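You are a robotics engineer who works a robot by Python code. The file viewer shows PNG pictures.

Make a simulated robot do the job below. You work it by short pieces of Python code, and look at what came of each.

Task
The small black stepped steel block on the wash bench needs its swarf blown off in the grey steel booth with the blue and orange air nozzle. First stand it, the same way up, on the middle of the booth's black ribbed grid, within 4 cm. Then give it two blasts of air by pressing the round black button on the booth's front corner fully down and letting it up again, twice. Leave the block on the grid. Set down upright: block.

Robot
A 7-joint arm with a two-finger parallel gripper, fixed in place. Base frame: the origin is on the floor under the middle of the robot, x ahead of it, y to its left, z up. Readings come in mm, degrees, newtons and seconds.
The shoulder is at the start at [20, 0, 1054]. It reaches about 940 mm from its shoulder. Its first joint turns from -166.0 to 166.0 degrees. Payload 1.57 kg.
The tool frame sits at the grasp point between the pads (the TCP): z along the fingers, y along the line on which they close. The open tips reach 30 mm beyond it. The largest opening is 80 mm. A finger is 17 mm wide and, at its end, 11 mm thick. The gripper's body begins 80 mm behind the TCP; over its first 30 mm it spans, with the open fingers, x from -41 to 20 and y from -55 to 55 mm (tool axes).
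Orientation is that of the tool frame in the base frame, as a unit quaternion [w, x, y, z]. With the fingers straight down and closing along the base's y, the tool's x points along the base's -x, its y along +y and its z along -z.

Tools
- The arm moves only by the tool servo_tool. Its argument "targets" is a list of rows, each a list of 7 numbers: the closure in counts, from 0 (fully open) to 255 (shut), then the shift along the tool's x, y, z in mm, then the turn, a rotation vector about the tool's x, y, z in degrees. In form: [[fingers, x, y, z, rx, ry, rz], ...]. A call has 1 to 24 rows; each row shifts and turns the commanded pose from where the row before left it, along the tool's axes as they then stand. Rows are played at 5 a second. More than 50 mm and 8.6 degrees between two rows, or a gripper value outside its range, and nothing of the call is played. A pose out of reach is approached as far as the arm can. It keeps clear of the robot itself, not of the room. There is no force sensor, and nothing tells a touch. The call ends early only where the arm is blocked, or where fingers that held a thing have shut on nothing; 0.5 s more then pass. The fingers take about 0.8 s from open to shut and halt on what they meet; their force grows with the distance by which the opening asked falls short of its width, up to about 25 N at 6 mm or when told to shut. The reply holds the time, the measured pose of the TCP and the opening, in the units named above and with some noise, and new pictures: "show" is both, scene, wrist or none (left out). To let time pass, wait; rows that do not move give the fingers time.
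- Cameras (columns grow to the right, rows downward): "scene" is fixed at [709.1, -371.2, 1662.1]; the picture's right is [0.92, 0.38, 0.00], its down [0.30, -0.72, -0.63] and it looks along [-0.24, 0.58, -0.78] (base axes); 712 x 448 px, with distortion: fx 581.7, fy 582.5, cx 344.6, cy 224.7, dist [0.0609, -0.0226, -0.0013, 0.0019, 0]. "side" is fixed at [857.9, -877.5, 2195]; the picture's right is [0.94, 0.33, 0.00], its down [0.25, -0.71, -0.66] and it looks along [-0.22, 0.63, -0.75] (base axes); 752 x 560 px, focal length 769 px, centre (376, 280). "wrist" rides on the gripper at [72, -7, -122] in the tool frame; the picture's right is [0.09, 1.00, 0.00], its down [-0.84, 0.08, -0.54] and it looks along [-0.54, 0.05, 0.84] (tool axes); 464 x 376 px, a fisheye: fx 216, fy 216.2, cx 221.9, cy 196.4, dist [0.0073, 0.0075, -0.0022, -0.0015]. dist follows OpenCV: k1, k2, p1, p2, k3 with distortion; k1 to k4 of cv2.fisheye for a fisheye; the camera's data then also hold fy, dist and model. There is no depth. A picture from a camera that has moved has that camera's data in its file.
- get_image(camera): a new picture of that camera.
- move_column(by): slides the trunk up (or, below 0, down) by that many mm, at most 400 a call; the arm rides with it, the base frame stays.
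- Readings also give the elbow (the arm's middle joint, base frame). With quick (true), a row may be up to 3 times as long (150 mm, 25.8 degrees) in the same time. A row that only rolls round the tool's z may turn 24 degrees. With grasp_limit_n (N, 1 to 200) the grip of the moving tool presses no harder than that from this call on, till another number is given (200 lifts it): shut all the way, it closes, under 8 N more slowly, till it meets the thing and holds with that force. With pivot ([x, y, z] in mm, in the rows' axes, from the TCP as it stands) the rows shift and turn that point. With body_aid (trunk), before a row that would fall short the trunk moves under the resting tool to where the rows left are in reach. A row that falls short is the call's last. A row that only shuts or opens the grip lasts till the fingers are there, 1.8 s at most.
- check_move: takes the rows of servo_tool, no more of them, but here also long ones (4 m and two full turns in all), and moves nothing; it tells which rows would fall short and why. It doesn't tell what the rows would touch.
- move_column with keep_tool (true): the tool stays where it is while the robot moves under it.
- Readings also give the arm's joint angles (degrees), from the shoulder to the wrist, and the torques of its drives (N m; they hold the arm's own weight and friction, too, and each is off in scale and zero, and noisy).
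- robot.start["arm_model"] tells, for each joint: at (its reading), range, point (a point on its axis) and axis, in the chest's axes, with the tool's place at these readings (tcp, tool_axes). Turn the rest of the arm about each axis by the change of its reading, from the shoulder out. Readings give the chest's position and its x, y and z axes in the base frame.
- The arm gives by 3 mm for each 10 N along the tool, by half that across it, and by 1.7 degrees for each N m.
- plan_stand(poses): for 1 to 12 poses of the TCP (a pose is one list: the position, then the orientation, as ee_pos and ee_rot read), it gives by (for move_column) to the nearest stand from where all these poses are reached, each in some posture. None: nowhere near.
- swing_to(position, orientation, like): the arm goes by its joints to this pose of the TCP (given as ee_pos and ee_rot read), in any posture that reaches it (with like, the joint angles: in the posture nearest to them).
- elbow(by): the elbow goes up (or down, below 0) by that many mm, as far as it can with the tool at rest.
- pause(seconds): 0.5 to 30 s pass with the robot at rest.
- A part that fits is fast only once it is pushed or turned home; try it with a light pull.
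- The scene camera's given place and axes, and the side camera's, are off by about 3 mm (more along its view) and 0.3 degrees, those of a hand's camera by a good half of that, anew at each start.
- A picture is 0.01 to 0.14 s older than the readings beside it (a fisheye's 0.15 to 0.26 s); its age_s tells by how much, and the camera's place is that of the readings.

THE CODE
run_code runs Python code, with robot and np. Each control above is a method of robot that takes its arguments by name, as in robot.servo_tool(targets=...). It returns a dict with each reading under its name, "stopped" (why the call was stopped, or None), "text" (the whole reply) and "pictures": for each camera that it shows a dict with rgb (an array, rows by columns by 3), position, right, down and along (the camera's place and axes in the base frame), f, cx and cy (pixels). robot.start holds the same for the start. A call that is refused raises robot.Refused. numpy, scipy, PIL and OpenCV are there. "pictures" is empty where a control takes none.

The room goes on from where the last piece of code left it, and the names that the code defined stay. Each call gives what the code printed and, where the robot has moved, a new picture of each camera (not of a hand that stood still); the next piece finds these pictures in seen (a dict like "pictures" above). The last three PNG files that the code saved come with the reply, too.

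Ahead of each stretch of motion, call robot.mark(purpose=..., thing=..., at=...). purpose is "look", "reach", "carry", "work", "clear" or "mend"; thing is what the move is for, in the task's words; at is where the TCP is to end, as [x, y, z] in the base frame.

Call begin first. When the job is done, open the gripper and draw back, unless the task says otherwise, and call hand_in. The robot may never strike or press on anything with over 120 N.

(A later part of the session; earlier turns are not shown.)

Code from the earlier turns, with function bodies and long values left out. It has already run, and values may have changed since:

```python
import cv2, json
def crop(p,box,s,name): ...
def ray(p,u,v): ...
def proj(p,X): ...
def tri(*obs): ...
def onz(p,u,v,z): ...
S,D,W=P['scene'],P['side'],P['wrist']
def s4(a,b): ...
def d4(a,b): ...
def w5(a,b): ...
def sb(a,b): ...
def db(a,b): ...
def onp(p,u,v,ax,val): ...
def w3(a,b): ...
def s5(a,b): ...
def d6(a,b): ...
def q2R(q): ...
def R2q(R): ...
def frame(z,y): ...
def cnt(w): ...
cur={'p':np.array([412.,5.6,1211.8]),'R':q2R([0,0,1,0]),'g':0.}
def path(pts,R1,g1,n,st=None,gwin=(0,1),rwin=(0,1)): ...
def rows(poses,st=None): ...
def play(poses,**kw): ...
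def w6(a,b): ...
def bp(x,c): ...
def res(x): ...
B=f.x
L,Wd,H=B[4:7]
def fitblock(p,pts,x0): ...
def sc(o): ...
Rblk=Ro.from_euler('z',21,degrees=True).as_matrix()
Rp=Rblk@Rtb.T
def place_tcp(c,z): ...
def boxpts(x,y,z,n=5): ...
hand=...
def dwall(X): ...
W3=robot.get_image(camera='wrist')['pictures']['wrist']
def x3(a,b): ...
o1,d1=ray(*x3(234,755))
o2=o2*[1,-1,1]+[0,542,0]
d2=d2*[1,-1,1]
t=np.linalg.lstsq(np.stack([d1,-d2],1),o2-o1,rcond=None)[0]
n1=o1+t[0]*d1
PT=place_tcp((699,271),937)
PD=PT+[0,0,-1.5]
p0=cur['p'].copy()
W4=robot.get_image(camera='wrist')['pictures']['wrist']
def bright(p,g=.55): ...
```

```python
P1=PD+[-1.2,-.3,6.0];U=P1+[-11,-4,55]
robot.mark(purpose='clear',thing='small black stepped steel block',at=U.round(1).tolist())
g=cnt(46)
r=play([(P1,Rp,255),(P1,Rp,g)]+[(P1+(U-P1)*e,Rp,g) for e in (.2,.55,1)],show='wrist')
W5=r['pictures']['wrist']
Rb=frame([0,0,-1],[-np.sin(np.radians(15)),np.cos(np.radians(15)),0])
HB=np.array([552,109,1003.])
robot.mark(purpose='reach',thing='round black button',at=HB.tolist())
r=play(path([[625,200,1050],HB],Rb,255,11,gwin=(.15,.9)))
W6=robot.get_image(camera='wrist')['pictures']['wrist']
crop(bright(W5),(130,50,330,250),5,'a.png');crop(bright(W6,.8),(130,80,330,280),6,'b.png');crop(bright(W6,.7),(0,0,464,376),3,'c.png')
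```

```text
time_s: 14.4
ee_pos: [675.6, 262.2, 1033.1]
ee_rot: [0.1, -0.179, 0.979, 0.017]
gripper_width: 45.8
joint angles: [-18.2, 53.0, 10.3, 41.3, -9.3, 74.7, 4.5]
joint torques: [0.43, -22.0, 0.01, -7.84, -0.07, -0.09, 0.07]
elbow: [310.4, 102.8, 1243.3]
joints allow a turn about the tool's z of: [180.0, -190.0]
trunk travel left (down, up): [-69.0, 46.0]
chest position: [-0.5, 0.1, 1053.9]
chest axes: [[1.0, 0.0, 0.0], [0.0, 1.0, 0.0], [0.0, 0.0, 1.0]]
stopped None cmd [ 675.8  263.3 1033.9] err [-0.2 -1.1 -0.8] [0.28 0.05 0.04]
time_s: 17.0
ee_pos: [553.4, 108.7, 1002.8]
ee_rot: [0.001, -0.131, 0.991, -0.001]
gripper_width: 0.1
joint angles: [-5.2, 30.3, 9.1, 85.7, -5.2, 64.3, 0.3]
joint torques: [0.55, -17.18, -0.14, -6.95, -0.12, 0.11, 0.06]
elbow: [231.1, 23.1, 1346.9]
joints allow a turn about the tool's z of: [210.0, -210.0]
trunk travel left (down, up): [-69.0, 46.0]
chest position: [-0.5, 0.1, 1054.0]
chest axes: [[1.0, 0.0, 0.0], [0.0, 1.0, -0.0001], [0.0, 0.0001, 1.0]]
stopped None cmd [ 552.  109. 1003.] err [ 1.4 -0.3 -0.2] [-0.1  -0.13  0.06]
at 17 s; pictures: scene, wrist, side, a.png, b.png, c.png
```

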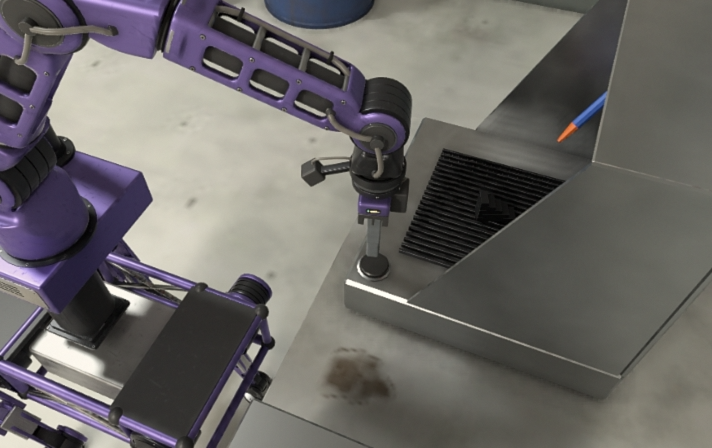

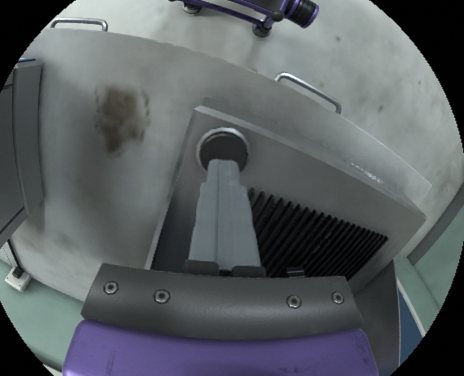

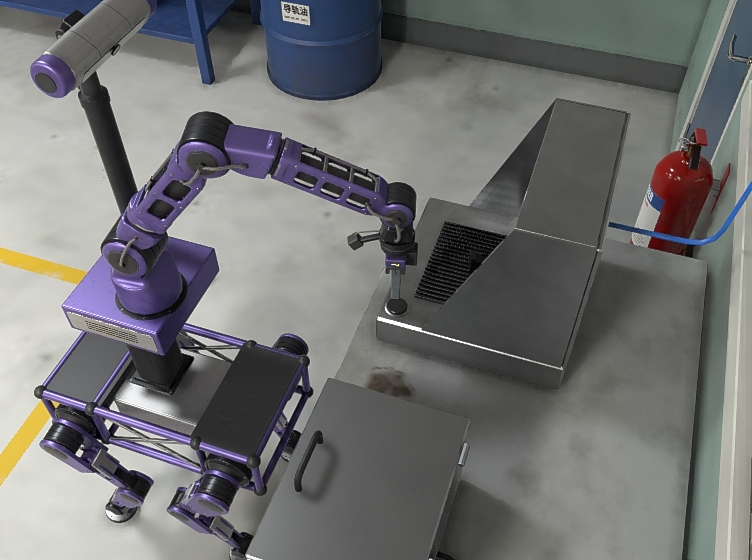

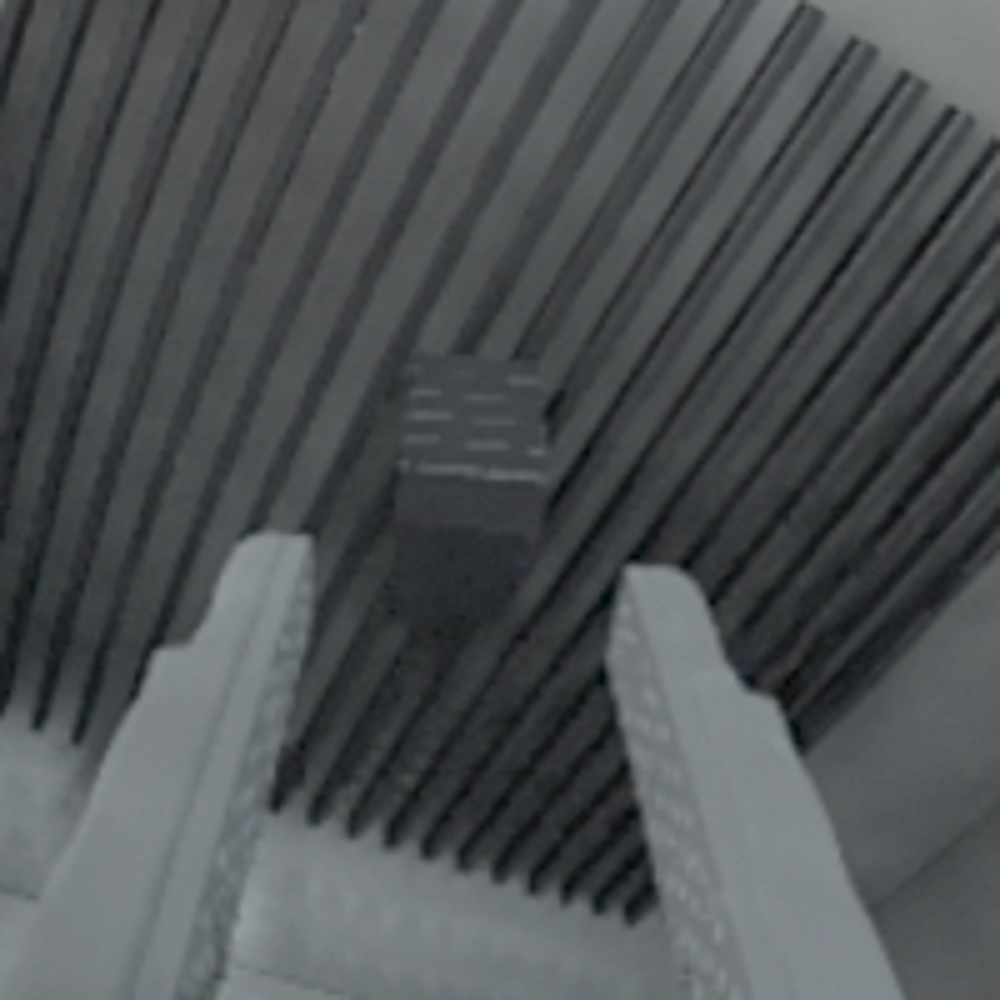

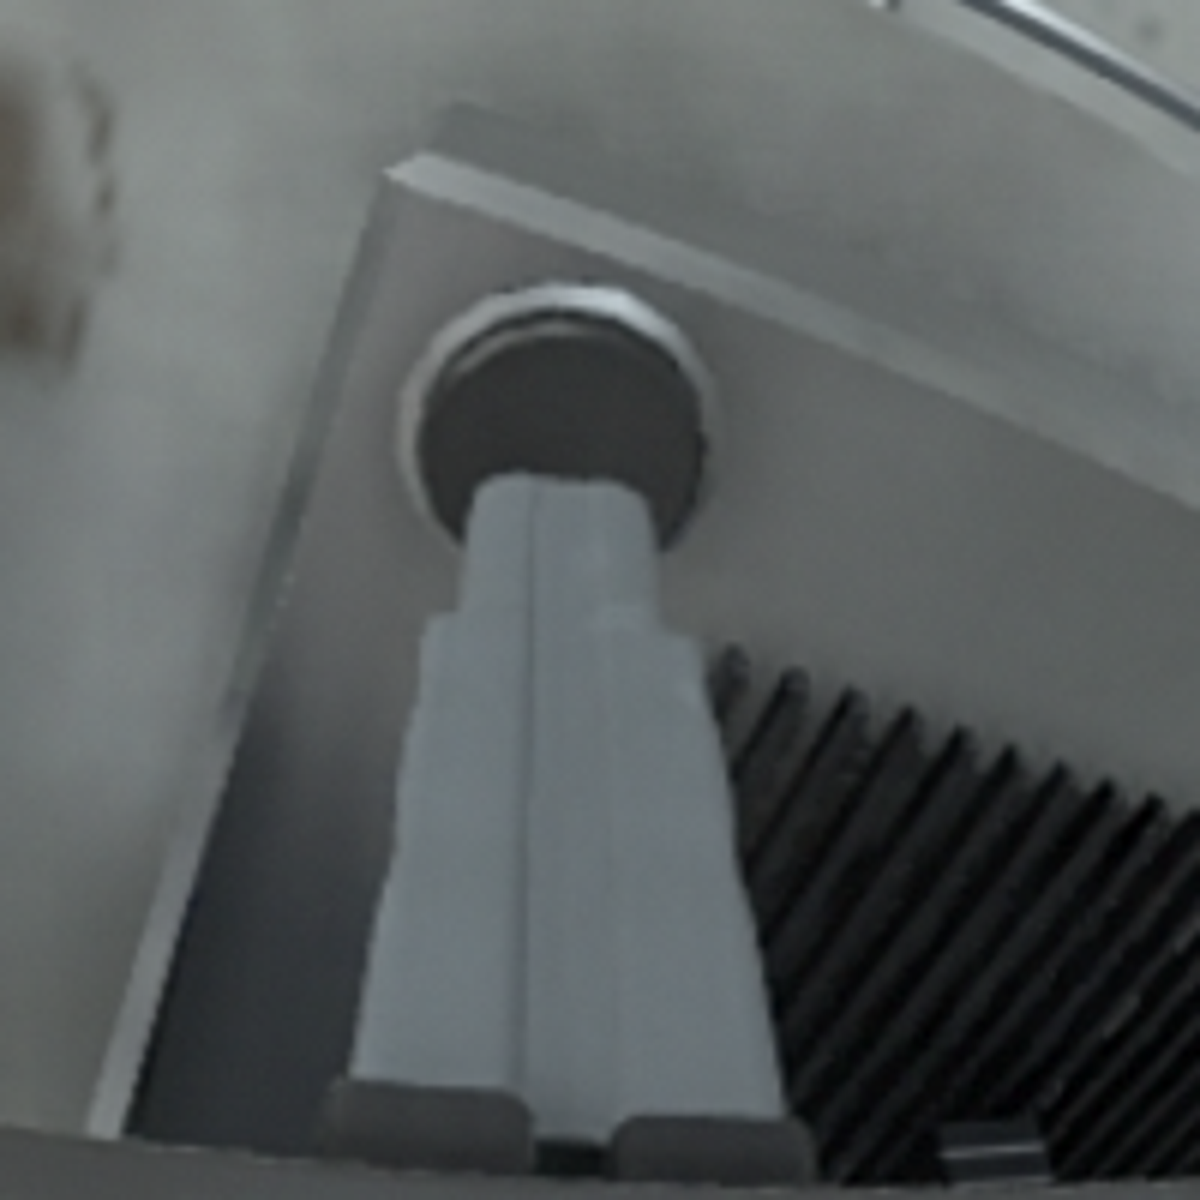

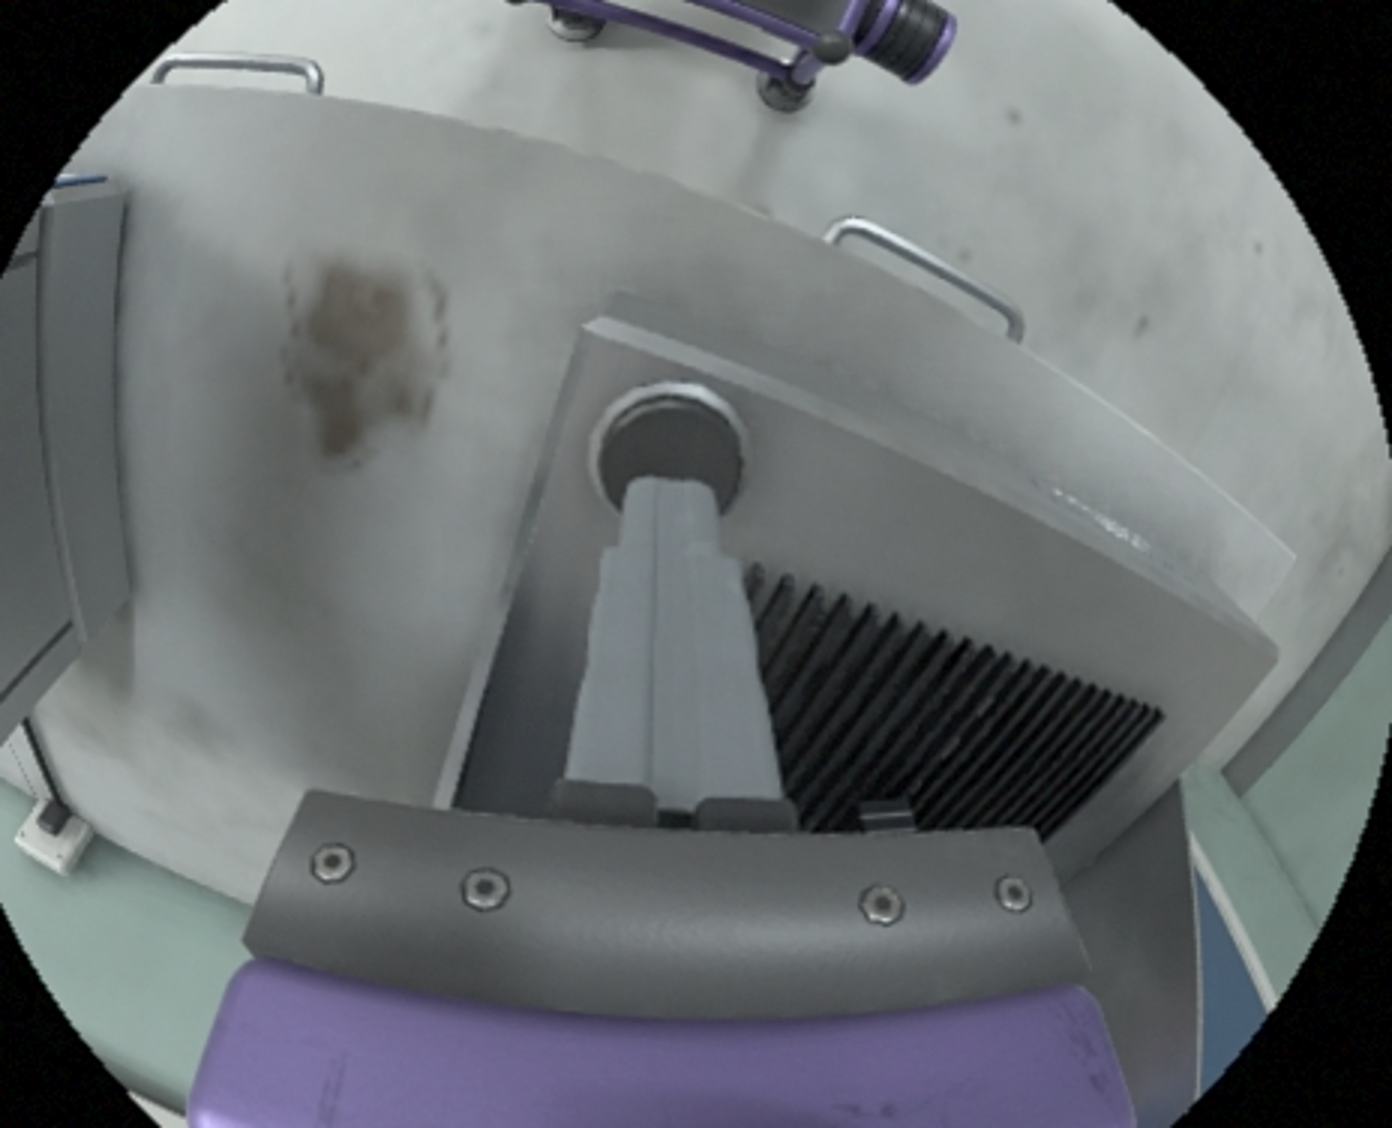

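```python
def y6(a,b):return (W6,130+a/6-.5,80+b/6-.5)
print(tri(y6(562,460),sc((S,335+39.5-.5,235+28.7-.5))),tri(y6(562,460),(S,335+39.5-.5,235+28.7-.5)))
for z in (940,945,950):print(onz(*y6(418,450),z),onz(*y6(706,465),z),onz(*y6(562,325),z))
print('corner',tri(y6(410,192),sc(s4(70,758))))
S1=seen['scene']
print(proj(S1,np.array(r['ee_pos'])+Rb@[8.5,-11,30])+B[7:9],proj(S1,np.array(r['ee_pos'])+Rb@[-8.5,-11,30])+B[7:9])
crop(bright(S1,.8),(335,225,435,310),10,'a.png');crop(bright(S1,.5),(440,160,560,260),8,'b.png')
```

```text
(array([552.9, 109.5, 943.5]), [np.float64(0.2), np.float64(0.2)]) (array([556.8, 112.1, 937.3]), [np.float64(2.0), np.float64(2.0)])
[560.3  88.9 940. ] [547.2 131.2 940. ] [534.1 102.6 940. ]
[558.2  88.7 945. ] [545.5 129.9 945. ] [532.7 102.1 945. ]
[556.1  88.6 950. ] [543.8 128.6 950. ] [531.3 101.6 950. ]
corner (array([523.6,  74.7, 932.6]), [np.float64(0.5), np.float64(0.5)])
[[368.34672158 257.65582811]] [[379.99642021 258.88057626]]
at 17 s; pictures: a.png, b.png
```

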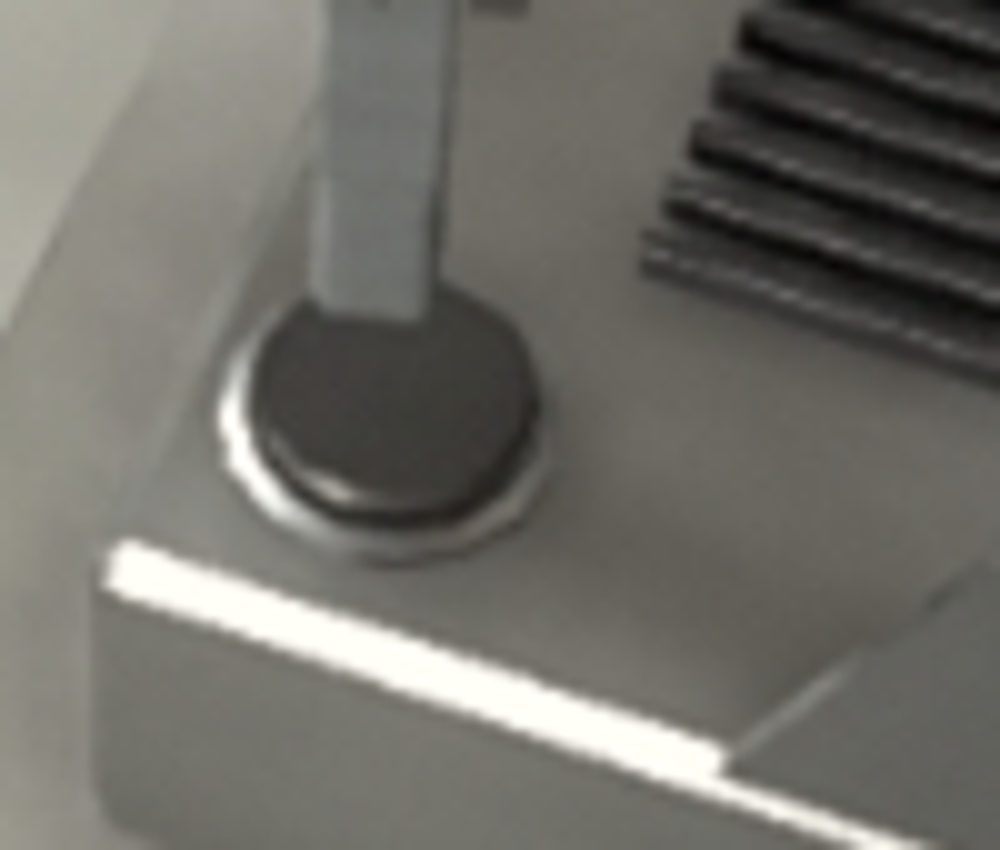

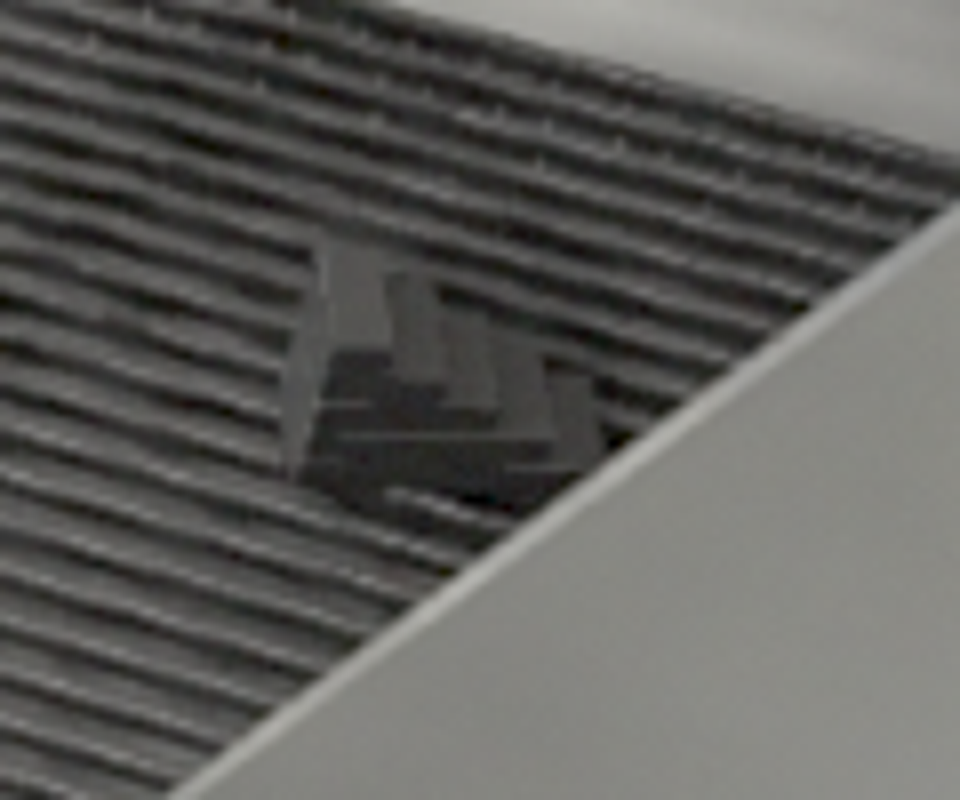

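```python
def zs(*z):return [(np.array([551.5,109.3,k],float),Rb,255) for k in z]
robot.mark(purpose='work',thing='round black button',at=[551.5,109.3,962])
r=play(zs(994,984,977,971,966,962))
S2=robot.get_image(camera='scene')['pictures']['scene'];W7=robot.get_image(camera='wrist')['pictures']['wrist']
crop(bright(S2,.8),(335,225,435,310),10,'a.png');crop(bright(W7,.8),(130,80,330,280),6,'b.png')
```

```text
time_s: 18.4
ee_pos: [552.2, 108.6, 966.5]
ee_rot: [0.002, -0.131, 0.991, -0.001]
gripper_width: 0.1
joint angles: [-4.0, 32.7, 10.8, 88.4, -6.8, 59.4, 1.5]
joint torques: [1.54, -11.15, -1.2, -4.33, -0.45, -0.54, 0.05]
elbow: [245.3, 19.4, 1339.9]
joints allow a turn about the tool's z of: [210.0, -210.0]
trunk travel left (down, up): [-69.0, 46.0]
chest position: [-1.8, 0.8, 1054.2]
chest axes: [[1.0, 0.0, 0.0008], [0.0, 1.0, 0.0], [-0.0008, 0.0, 1.0]]
stopped None cmd [551.5 109.3 962. ] err [ 0.7 -0.7  4.5] [-0.08 -0.24  0.06]
at 19 s; pictures: scene, wrist, side, a.png, b.png
```

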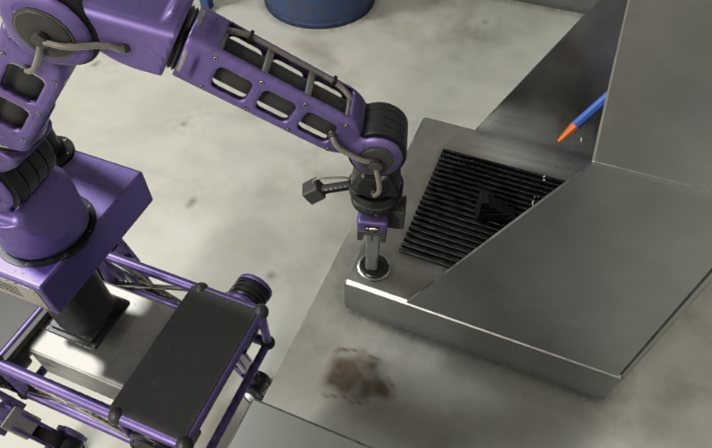

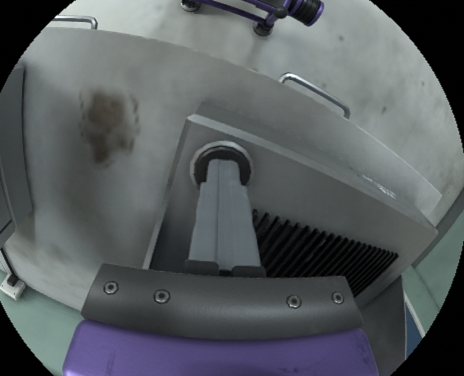

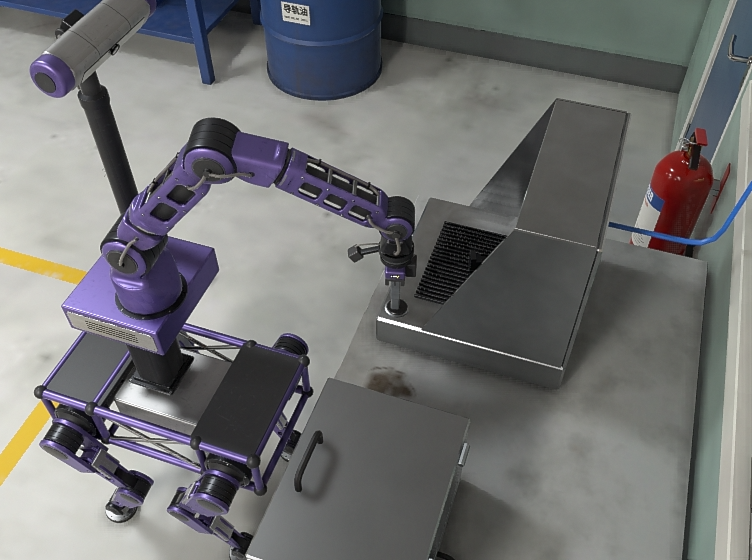

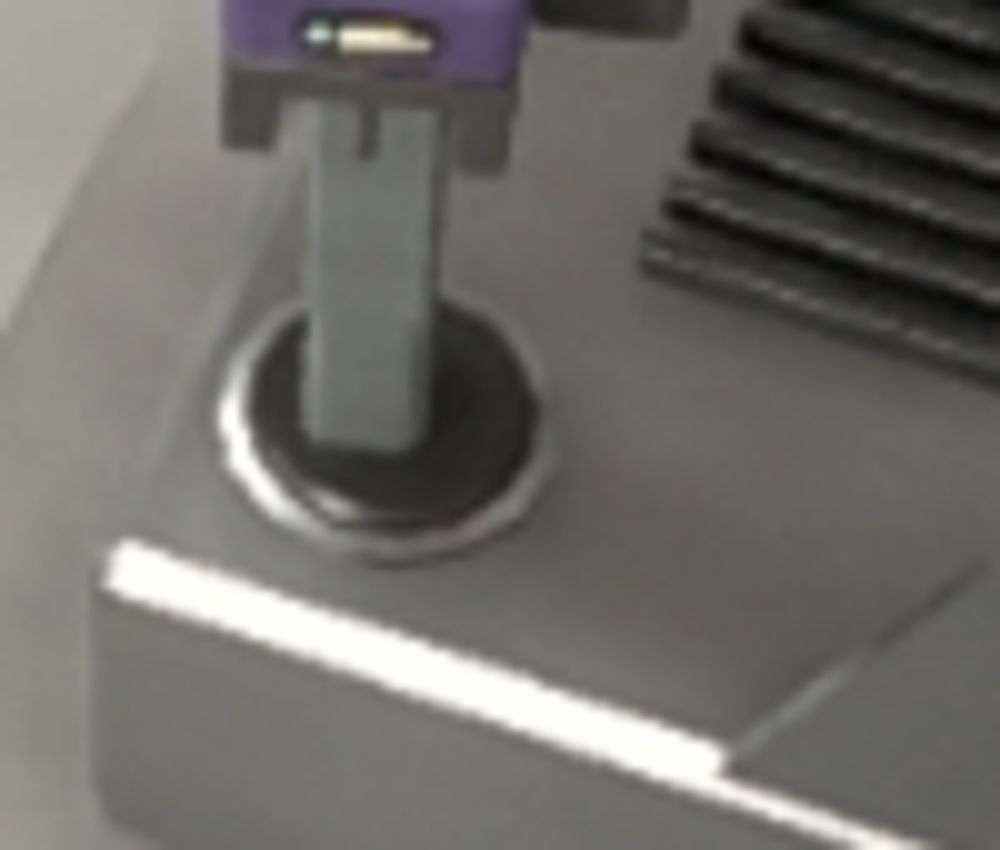

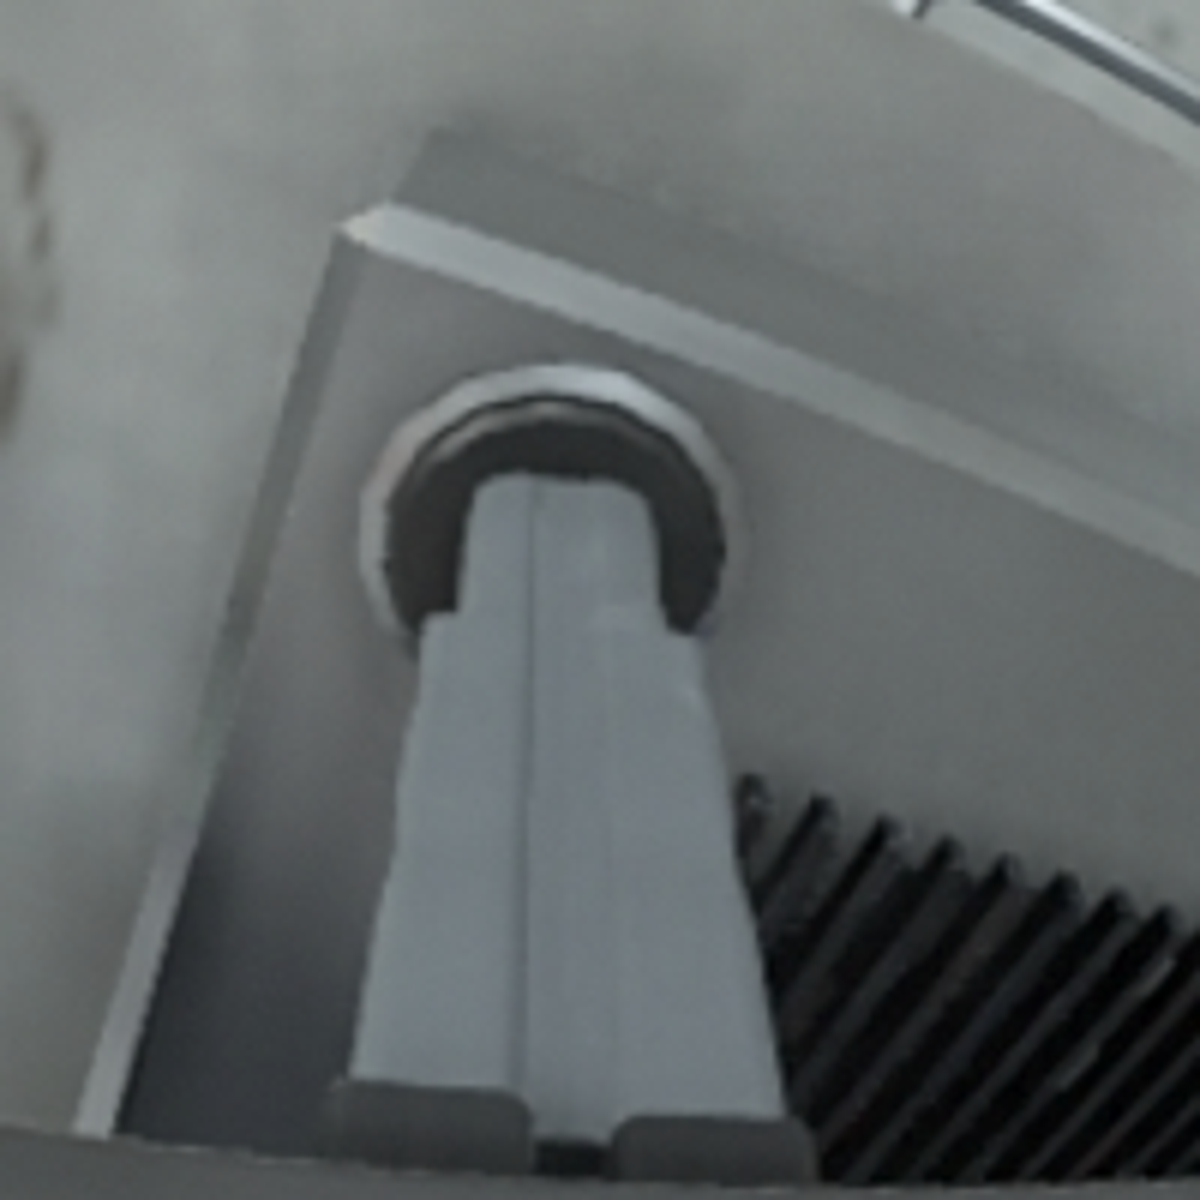

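```python
robot.mark(purpose='work',thing='round black button',at=[551.5,109.3,958])
r=play(zs(958),show='scene');S3=r['pictures']['scene']
robot.mark(purpose='work',thing='round black button',at=[551.5,109.3,984])
r=play(zs(966,977,984),show='scene');S4=r['pictures']['scene']
im=np.hstack([bright(s,.8)[240:290,350:400] for s in (S1,S2,S3,S4)])
crop(im,(0,0,200,50),8,'a.png')
```

```text
time_s: 18.9
ee_pos: [552.1, 108.6, 966.4]
ee_rot: [0.002, -0.131, 0.991, -0.001]
gripper_width: 0.1
joint angles: [-4.0, 32.7, 10.8, 88.4, -6.9, 59.3, 1.5]
joint torques: [0.06, -6.96, -1.0, -1.47, -0.15, -0.99, 0.16]
elbow: [242.4, 23.3, 1338.3]
joints allow a turn about the tool's z of: [210.0, -210.0]
trunk travel left (down, up): [-69.0, 46.0]
chest position: [-1.1, -0.9, 1054.3]
chest axes: [[1.0, 0.0, 0.0015], [0.0, 1.0, 0.0003], [-0.0015, -0.0003, 1.0]]
stopped None cmd [551.5 109.3 958. ] err [ 0.6 -0.7  8.4] [-0.08 -0.24  0.06]
time_s: 19.8
ee_pos: [550.6, 108.2, 982.9]
ee_rot: [0.001, -0.133, 0.991, -0.001]
gripper_width: 0.1
joint angles: [-4.0, 31.4, 10.9, 87.3, -6.6, 61.8, 1.4]
joint torques: [0.63, -16.32, 0.03, -7.01, -0.07, 0.04, 0.07]
elbow: [235.8, 20.4, 1344.1]
joints allow a turn about the tool's z of: [210.0, -210.0]
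trunk travel left (down, up): [-69.0, 46.0]
chest position: [-0.4, -0.8, 1053.0]
chest axes: [[1.0, 0.0, 0.0002], [0.0, 1.0, 0.0], [-0.0002, 0.0, 1.0]]
stopped None cmd [551.5 109.3 984. ] err [-0.9 -1.1 -1.1] [-0.1  -0.13  0.29]
at 20 s; pictures: scene, wrist, side, a.png
```

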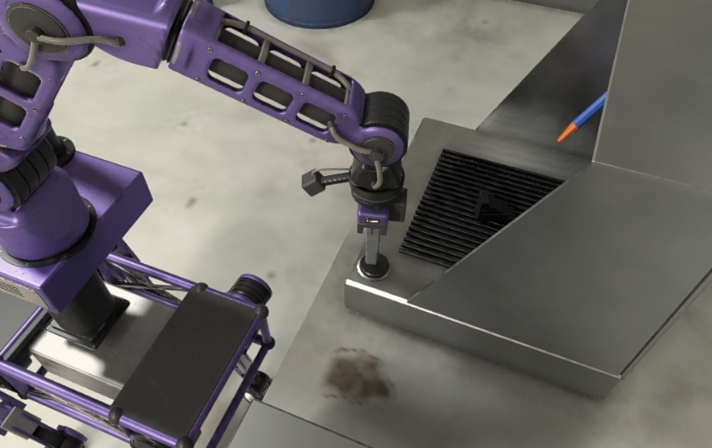

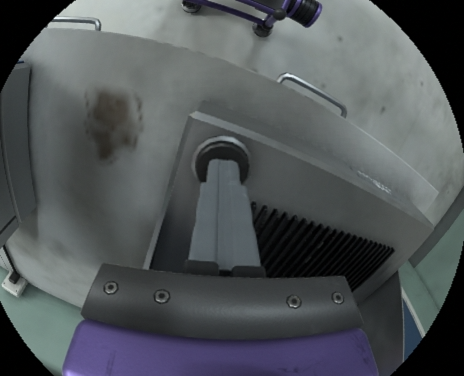

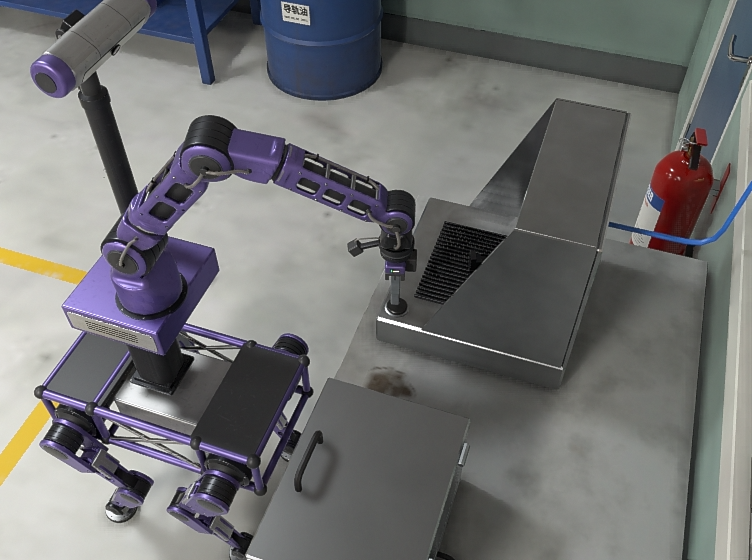

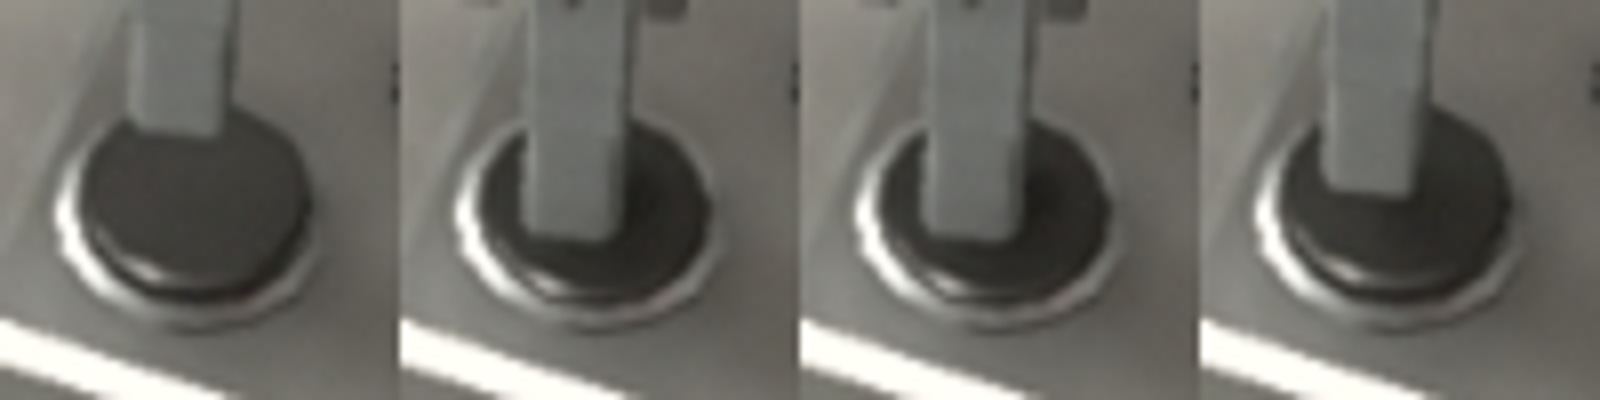

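```python
robot.mark(purpose='work',thing='round black button',at=[551.5,109.3,960])
r=play(zs(977,970,964,960),show='scene');S5=r['pictures']['scene']
assert r['ee_pos'][2]<967.3
E=np.array([490,95,1110.])
robot.mark(purpose='clear',thing='round black button',at=E.tolist())
r=play(path([[550,109,1000],E],Rb,0,9,gwin=(.3,1)))
S6=robot.get_image(camera='scene')['pictures']['scene']
im=np.hstack([bright(s,.8)[240:290,350:400] for s in (S4,S5,S6)])
crop(im,(0,0,150,50),8,'a.png')
im=np.hstack([bright(s,.55)[110:270,440:610] for s in (S1,S5,S6)])
crop(im,(0,0,510,160),3,'b.png')
crop(bright(robot.get_image(camera='wrist')['pictures']['wrist'],.6),(0,0,464,376),3,'c.png')
```

```text
time_s: 20.8
ee_pos: [551.0, 109.9, 968.4]
ee_rot: [0.003, -0.132, 0.991, -0.002]
gripper_width: 0.1
joint angles: [-4.2, 32.6, 10.7, 88.5, -6.9, 59.3, 1.6]
joint torques: [0.12, -8.8, -0.66, -2.59, -0.11, -0.84, 0.14]
elbow: [240.2, 22.1, 1337.8]
joints allow a turn about the tool's z of: [210.0, -210.0]
trunk travel left (down, up): [-69.0, 46.0]
chest position: [-1.7, -0.2, 1053.4]
chest axes: [[1.0, 0.0, 0.0011], [0.0, 1.0, 0.0002], [-0.0011, -0.0002, 1.0]]
stopped None cmd [551.5 109.3 960. ] err [-0.5  0.6  8.4] [-0.18 -0.37  0.17]
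Traceback (most recent call last):
  File "code21", line 4, in <module>
    assert r['ee_pos'][2]<967.3
           ^^^^^^^^^^^^^^^^^^^^
AssertionError
at 21 s; pictures: scene, wrist, side
```

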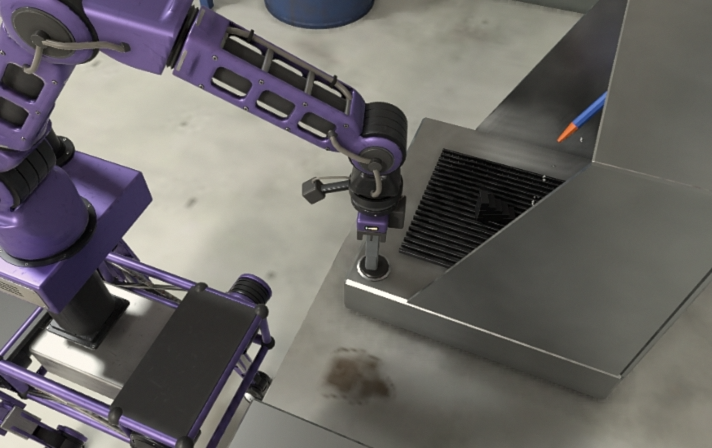

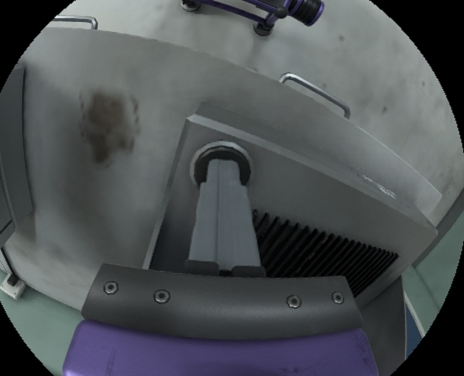

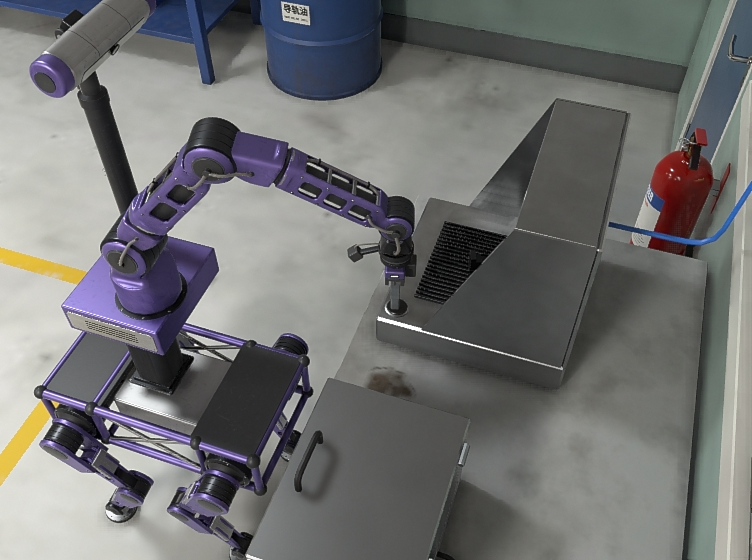

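```python
S5=seen['scene']
im=np.hstack([bright(s,.8)[240:290,350:400] for s in (S4,S3,S5)])
crop(im,(0,0,150,50),10,'a.png')
im=np.hstack([bright(s,.8)[105:205,175:275] for s in (W7,seen['wrist'])])
crop(im,(0,0,200,100),8,'b.png')
def gr(s,b):return cv2.cvtColor(s['rgb'],cv2.COLOR_RGB2GRAY)[b[1]:b[3],b[0]:b[2]].astype(np.float32)
for s in (S2,S3,S5,S4):print(gr(s,(380,251,383,260)).mean(1).round(0),gr(s,(369,266,376,282)).mean(1).round(0))
```

```text
[81. 81. 80. 84. 71. 43. 30. 30. 30.] [80. 79. 78. 65. 37. 29. 30. 30. 35. 55. 69. 48. 74. 96. 82. 69.]
[83. 81. 82. 84. 72. 43. 31. 30. 29.] [79. 78. 77. 65. 36. 28. 31. 30. 34. 55. 69. 48. 74. 95. 82. 69.]
[82. 81. 81. 84. 72. 43. 30. 30. 30.] [79. 78. 77. 63. 35. 28. 30. 30. 34. 55. 68. 49. 74. 95. 82. 69.]
[82. 81. 74. 49. 34. 33. 34. 33. 34.] [32. 33. 33. 34. 35. 35. 35. 46. 71. 60. 32. 40. 75. 89. 77. 68.]
at 21 s; pictures: a.png, b.png
```

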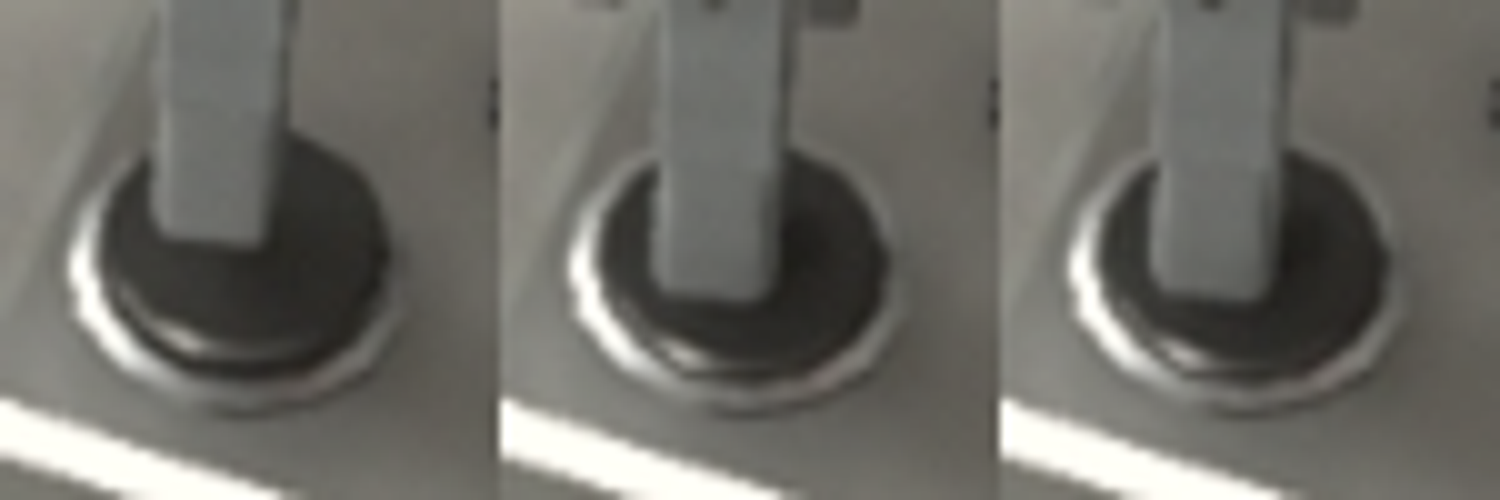

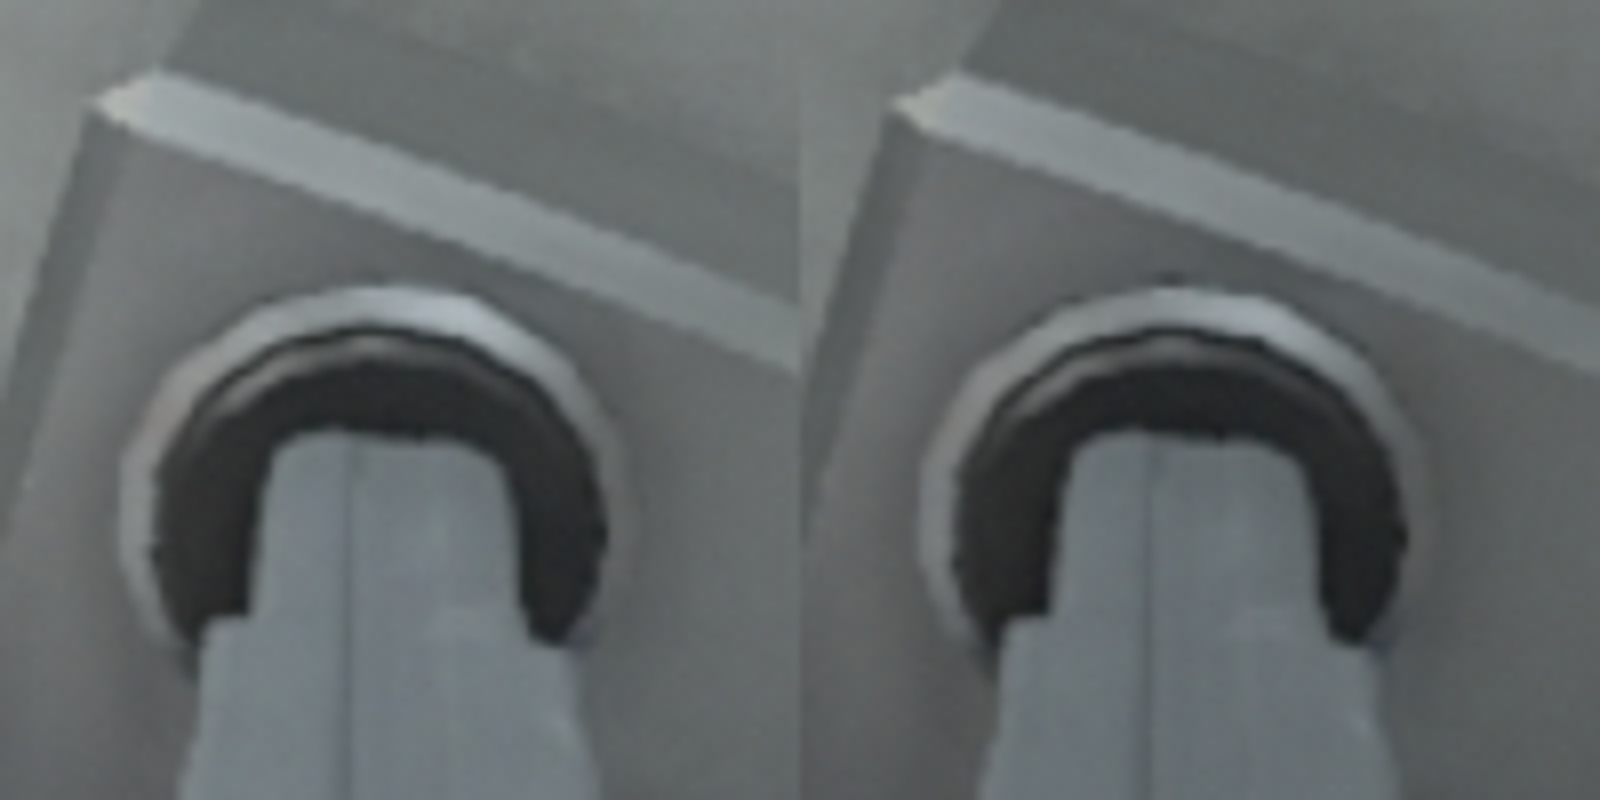

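```python
E=np.array([490,95,1110.])
robot.mark(purpose='clear',thing='round black button',at=E.tolist())
r=play(zs(968,980)+path([[541,107,1020],E],Rb,0,7,st={'p':np.array([551.5,109.3,980]),'R':Rb,'g':255},gwin=(.1,.9)))
S6=robot.get_image(camera='scene')['pictures']['scene'];W8=robot.get_image(camera='wrist')['pictures']['wrist']
print(gr(S6,(380,251,383,260)).mean(1).round(0),gr(S,(380,251,383,260)).mean(1).round(0))
c=onz(*sc((S,440+298/8-.5,160+478/8-.5)),941)+Rblk@[L/2,Wd/2,0];print('block centre',c,'off',np.hypot(c[0]-699,c[1]-271))
im=np.hstack([bright(s,.55)[140:270,430:580] for s in (S1,S6)])
crop(im,(0,0,300,130),5,'b.png')
crop(bright(W8,.6),(0,0,464,376),3,'c.png')
```

```text
time_s: 23.1
ee_pos: [488.8, 95.3, 1110.6]
ee_rot: [0.001, -0.13, 0.991, 0.001]
gripper_width: 79.7
joint angles: [-2.1, 15.7, 11.6, 89.4, -3.1, 75.1, -0.9]
joint torques: [0.0, -12.69, -0.27, -7.47, -0.16, 0.11, 0.14]
elbow: [150.6, 13.3, 1390.1]
joints allow a turn about the tool's z of: [180.0, -180.0]
trunk travel left (down, up): [-69.0, 46.0]
chest position: [0.0, 1.0, 1053.4]
chest axes: [[1.0, 0.0, 0.0], [0.0, 1.0, 0.0], [0.0, 0.0, 1.0]]
stopped None cmd [ 490.   95. 1110.] err [-1.2  0.3  0.6] [ 0.13 -0.1  -0.05]
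[84. 82. 75. 55. 43. 43. 44. 44. 44.] [83. 82. 75. 54. 44. 44. 45. 45. 45.]
block centre [696.66988814 275.46129144 941.        ] off 5.033144399878457
at 23 s; pictures: scene, wrist, side, b.png, c.png
```

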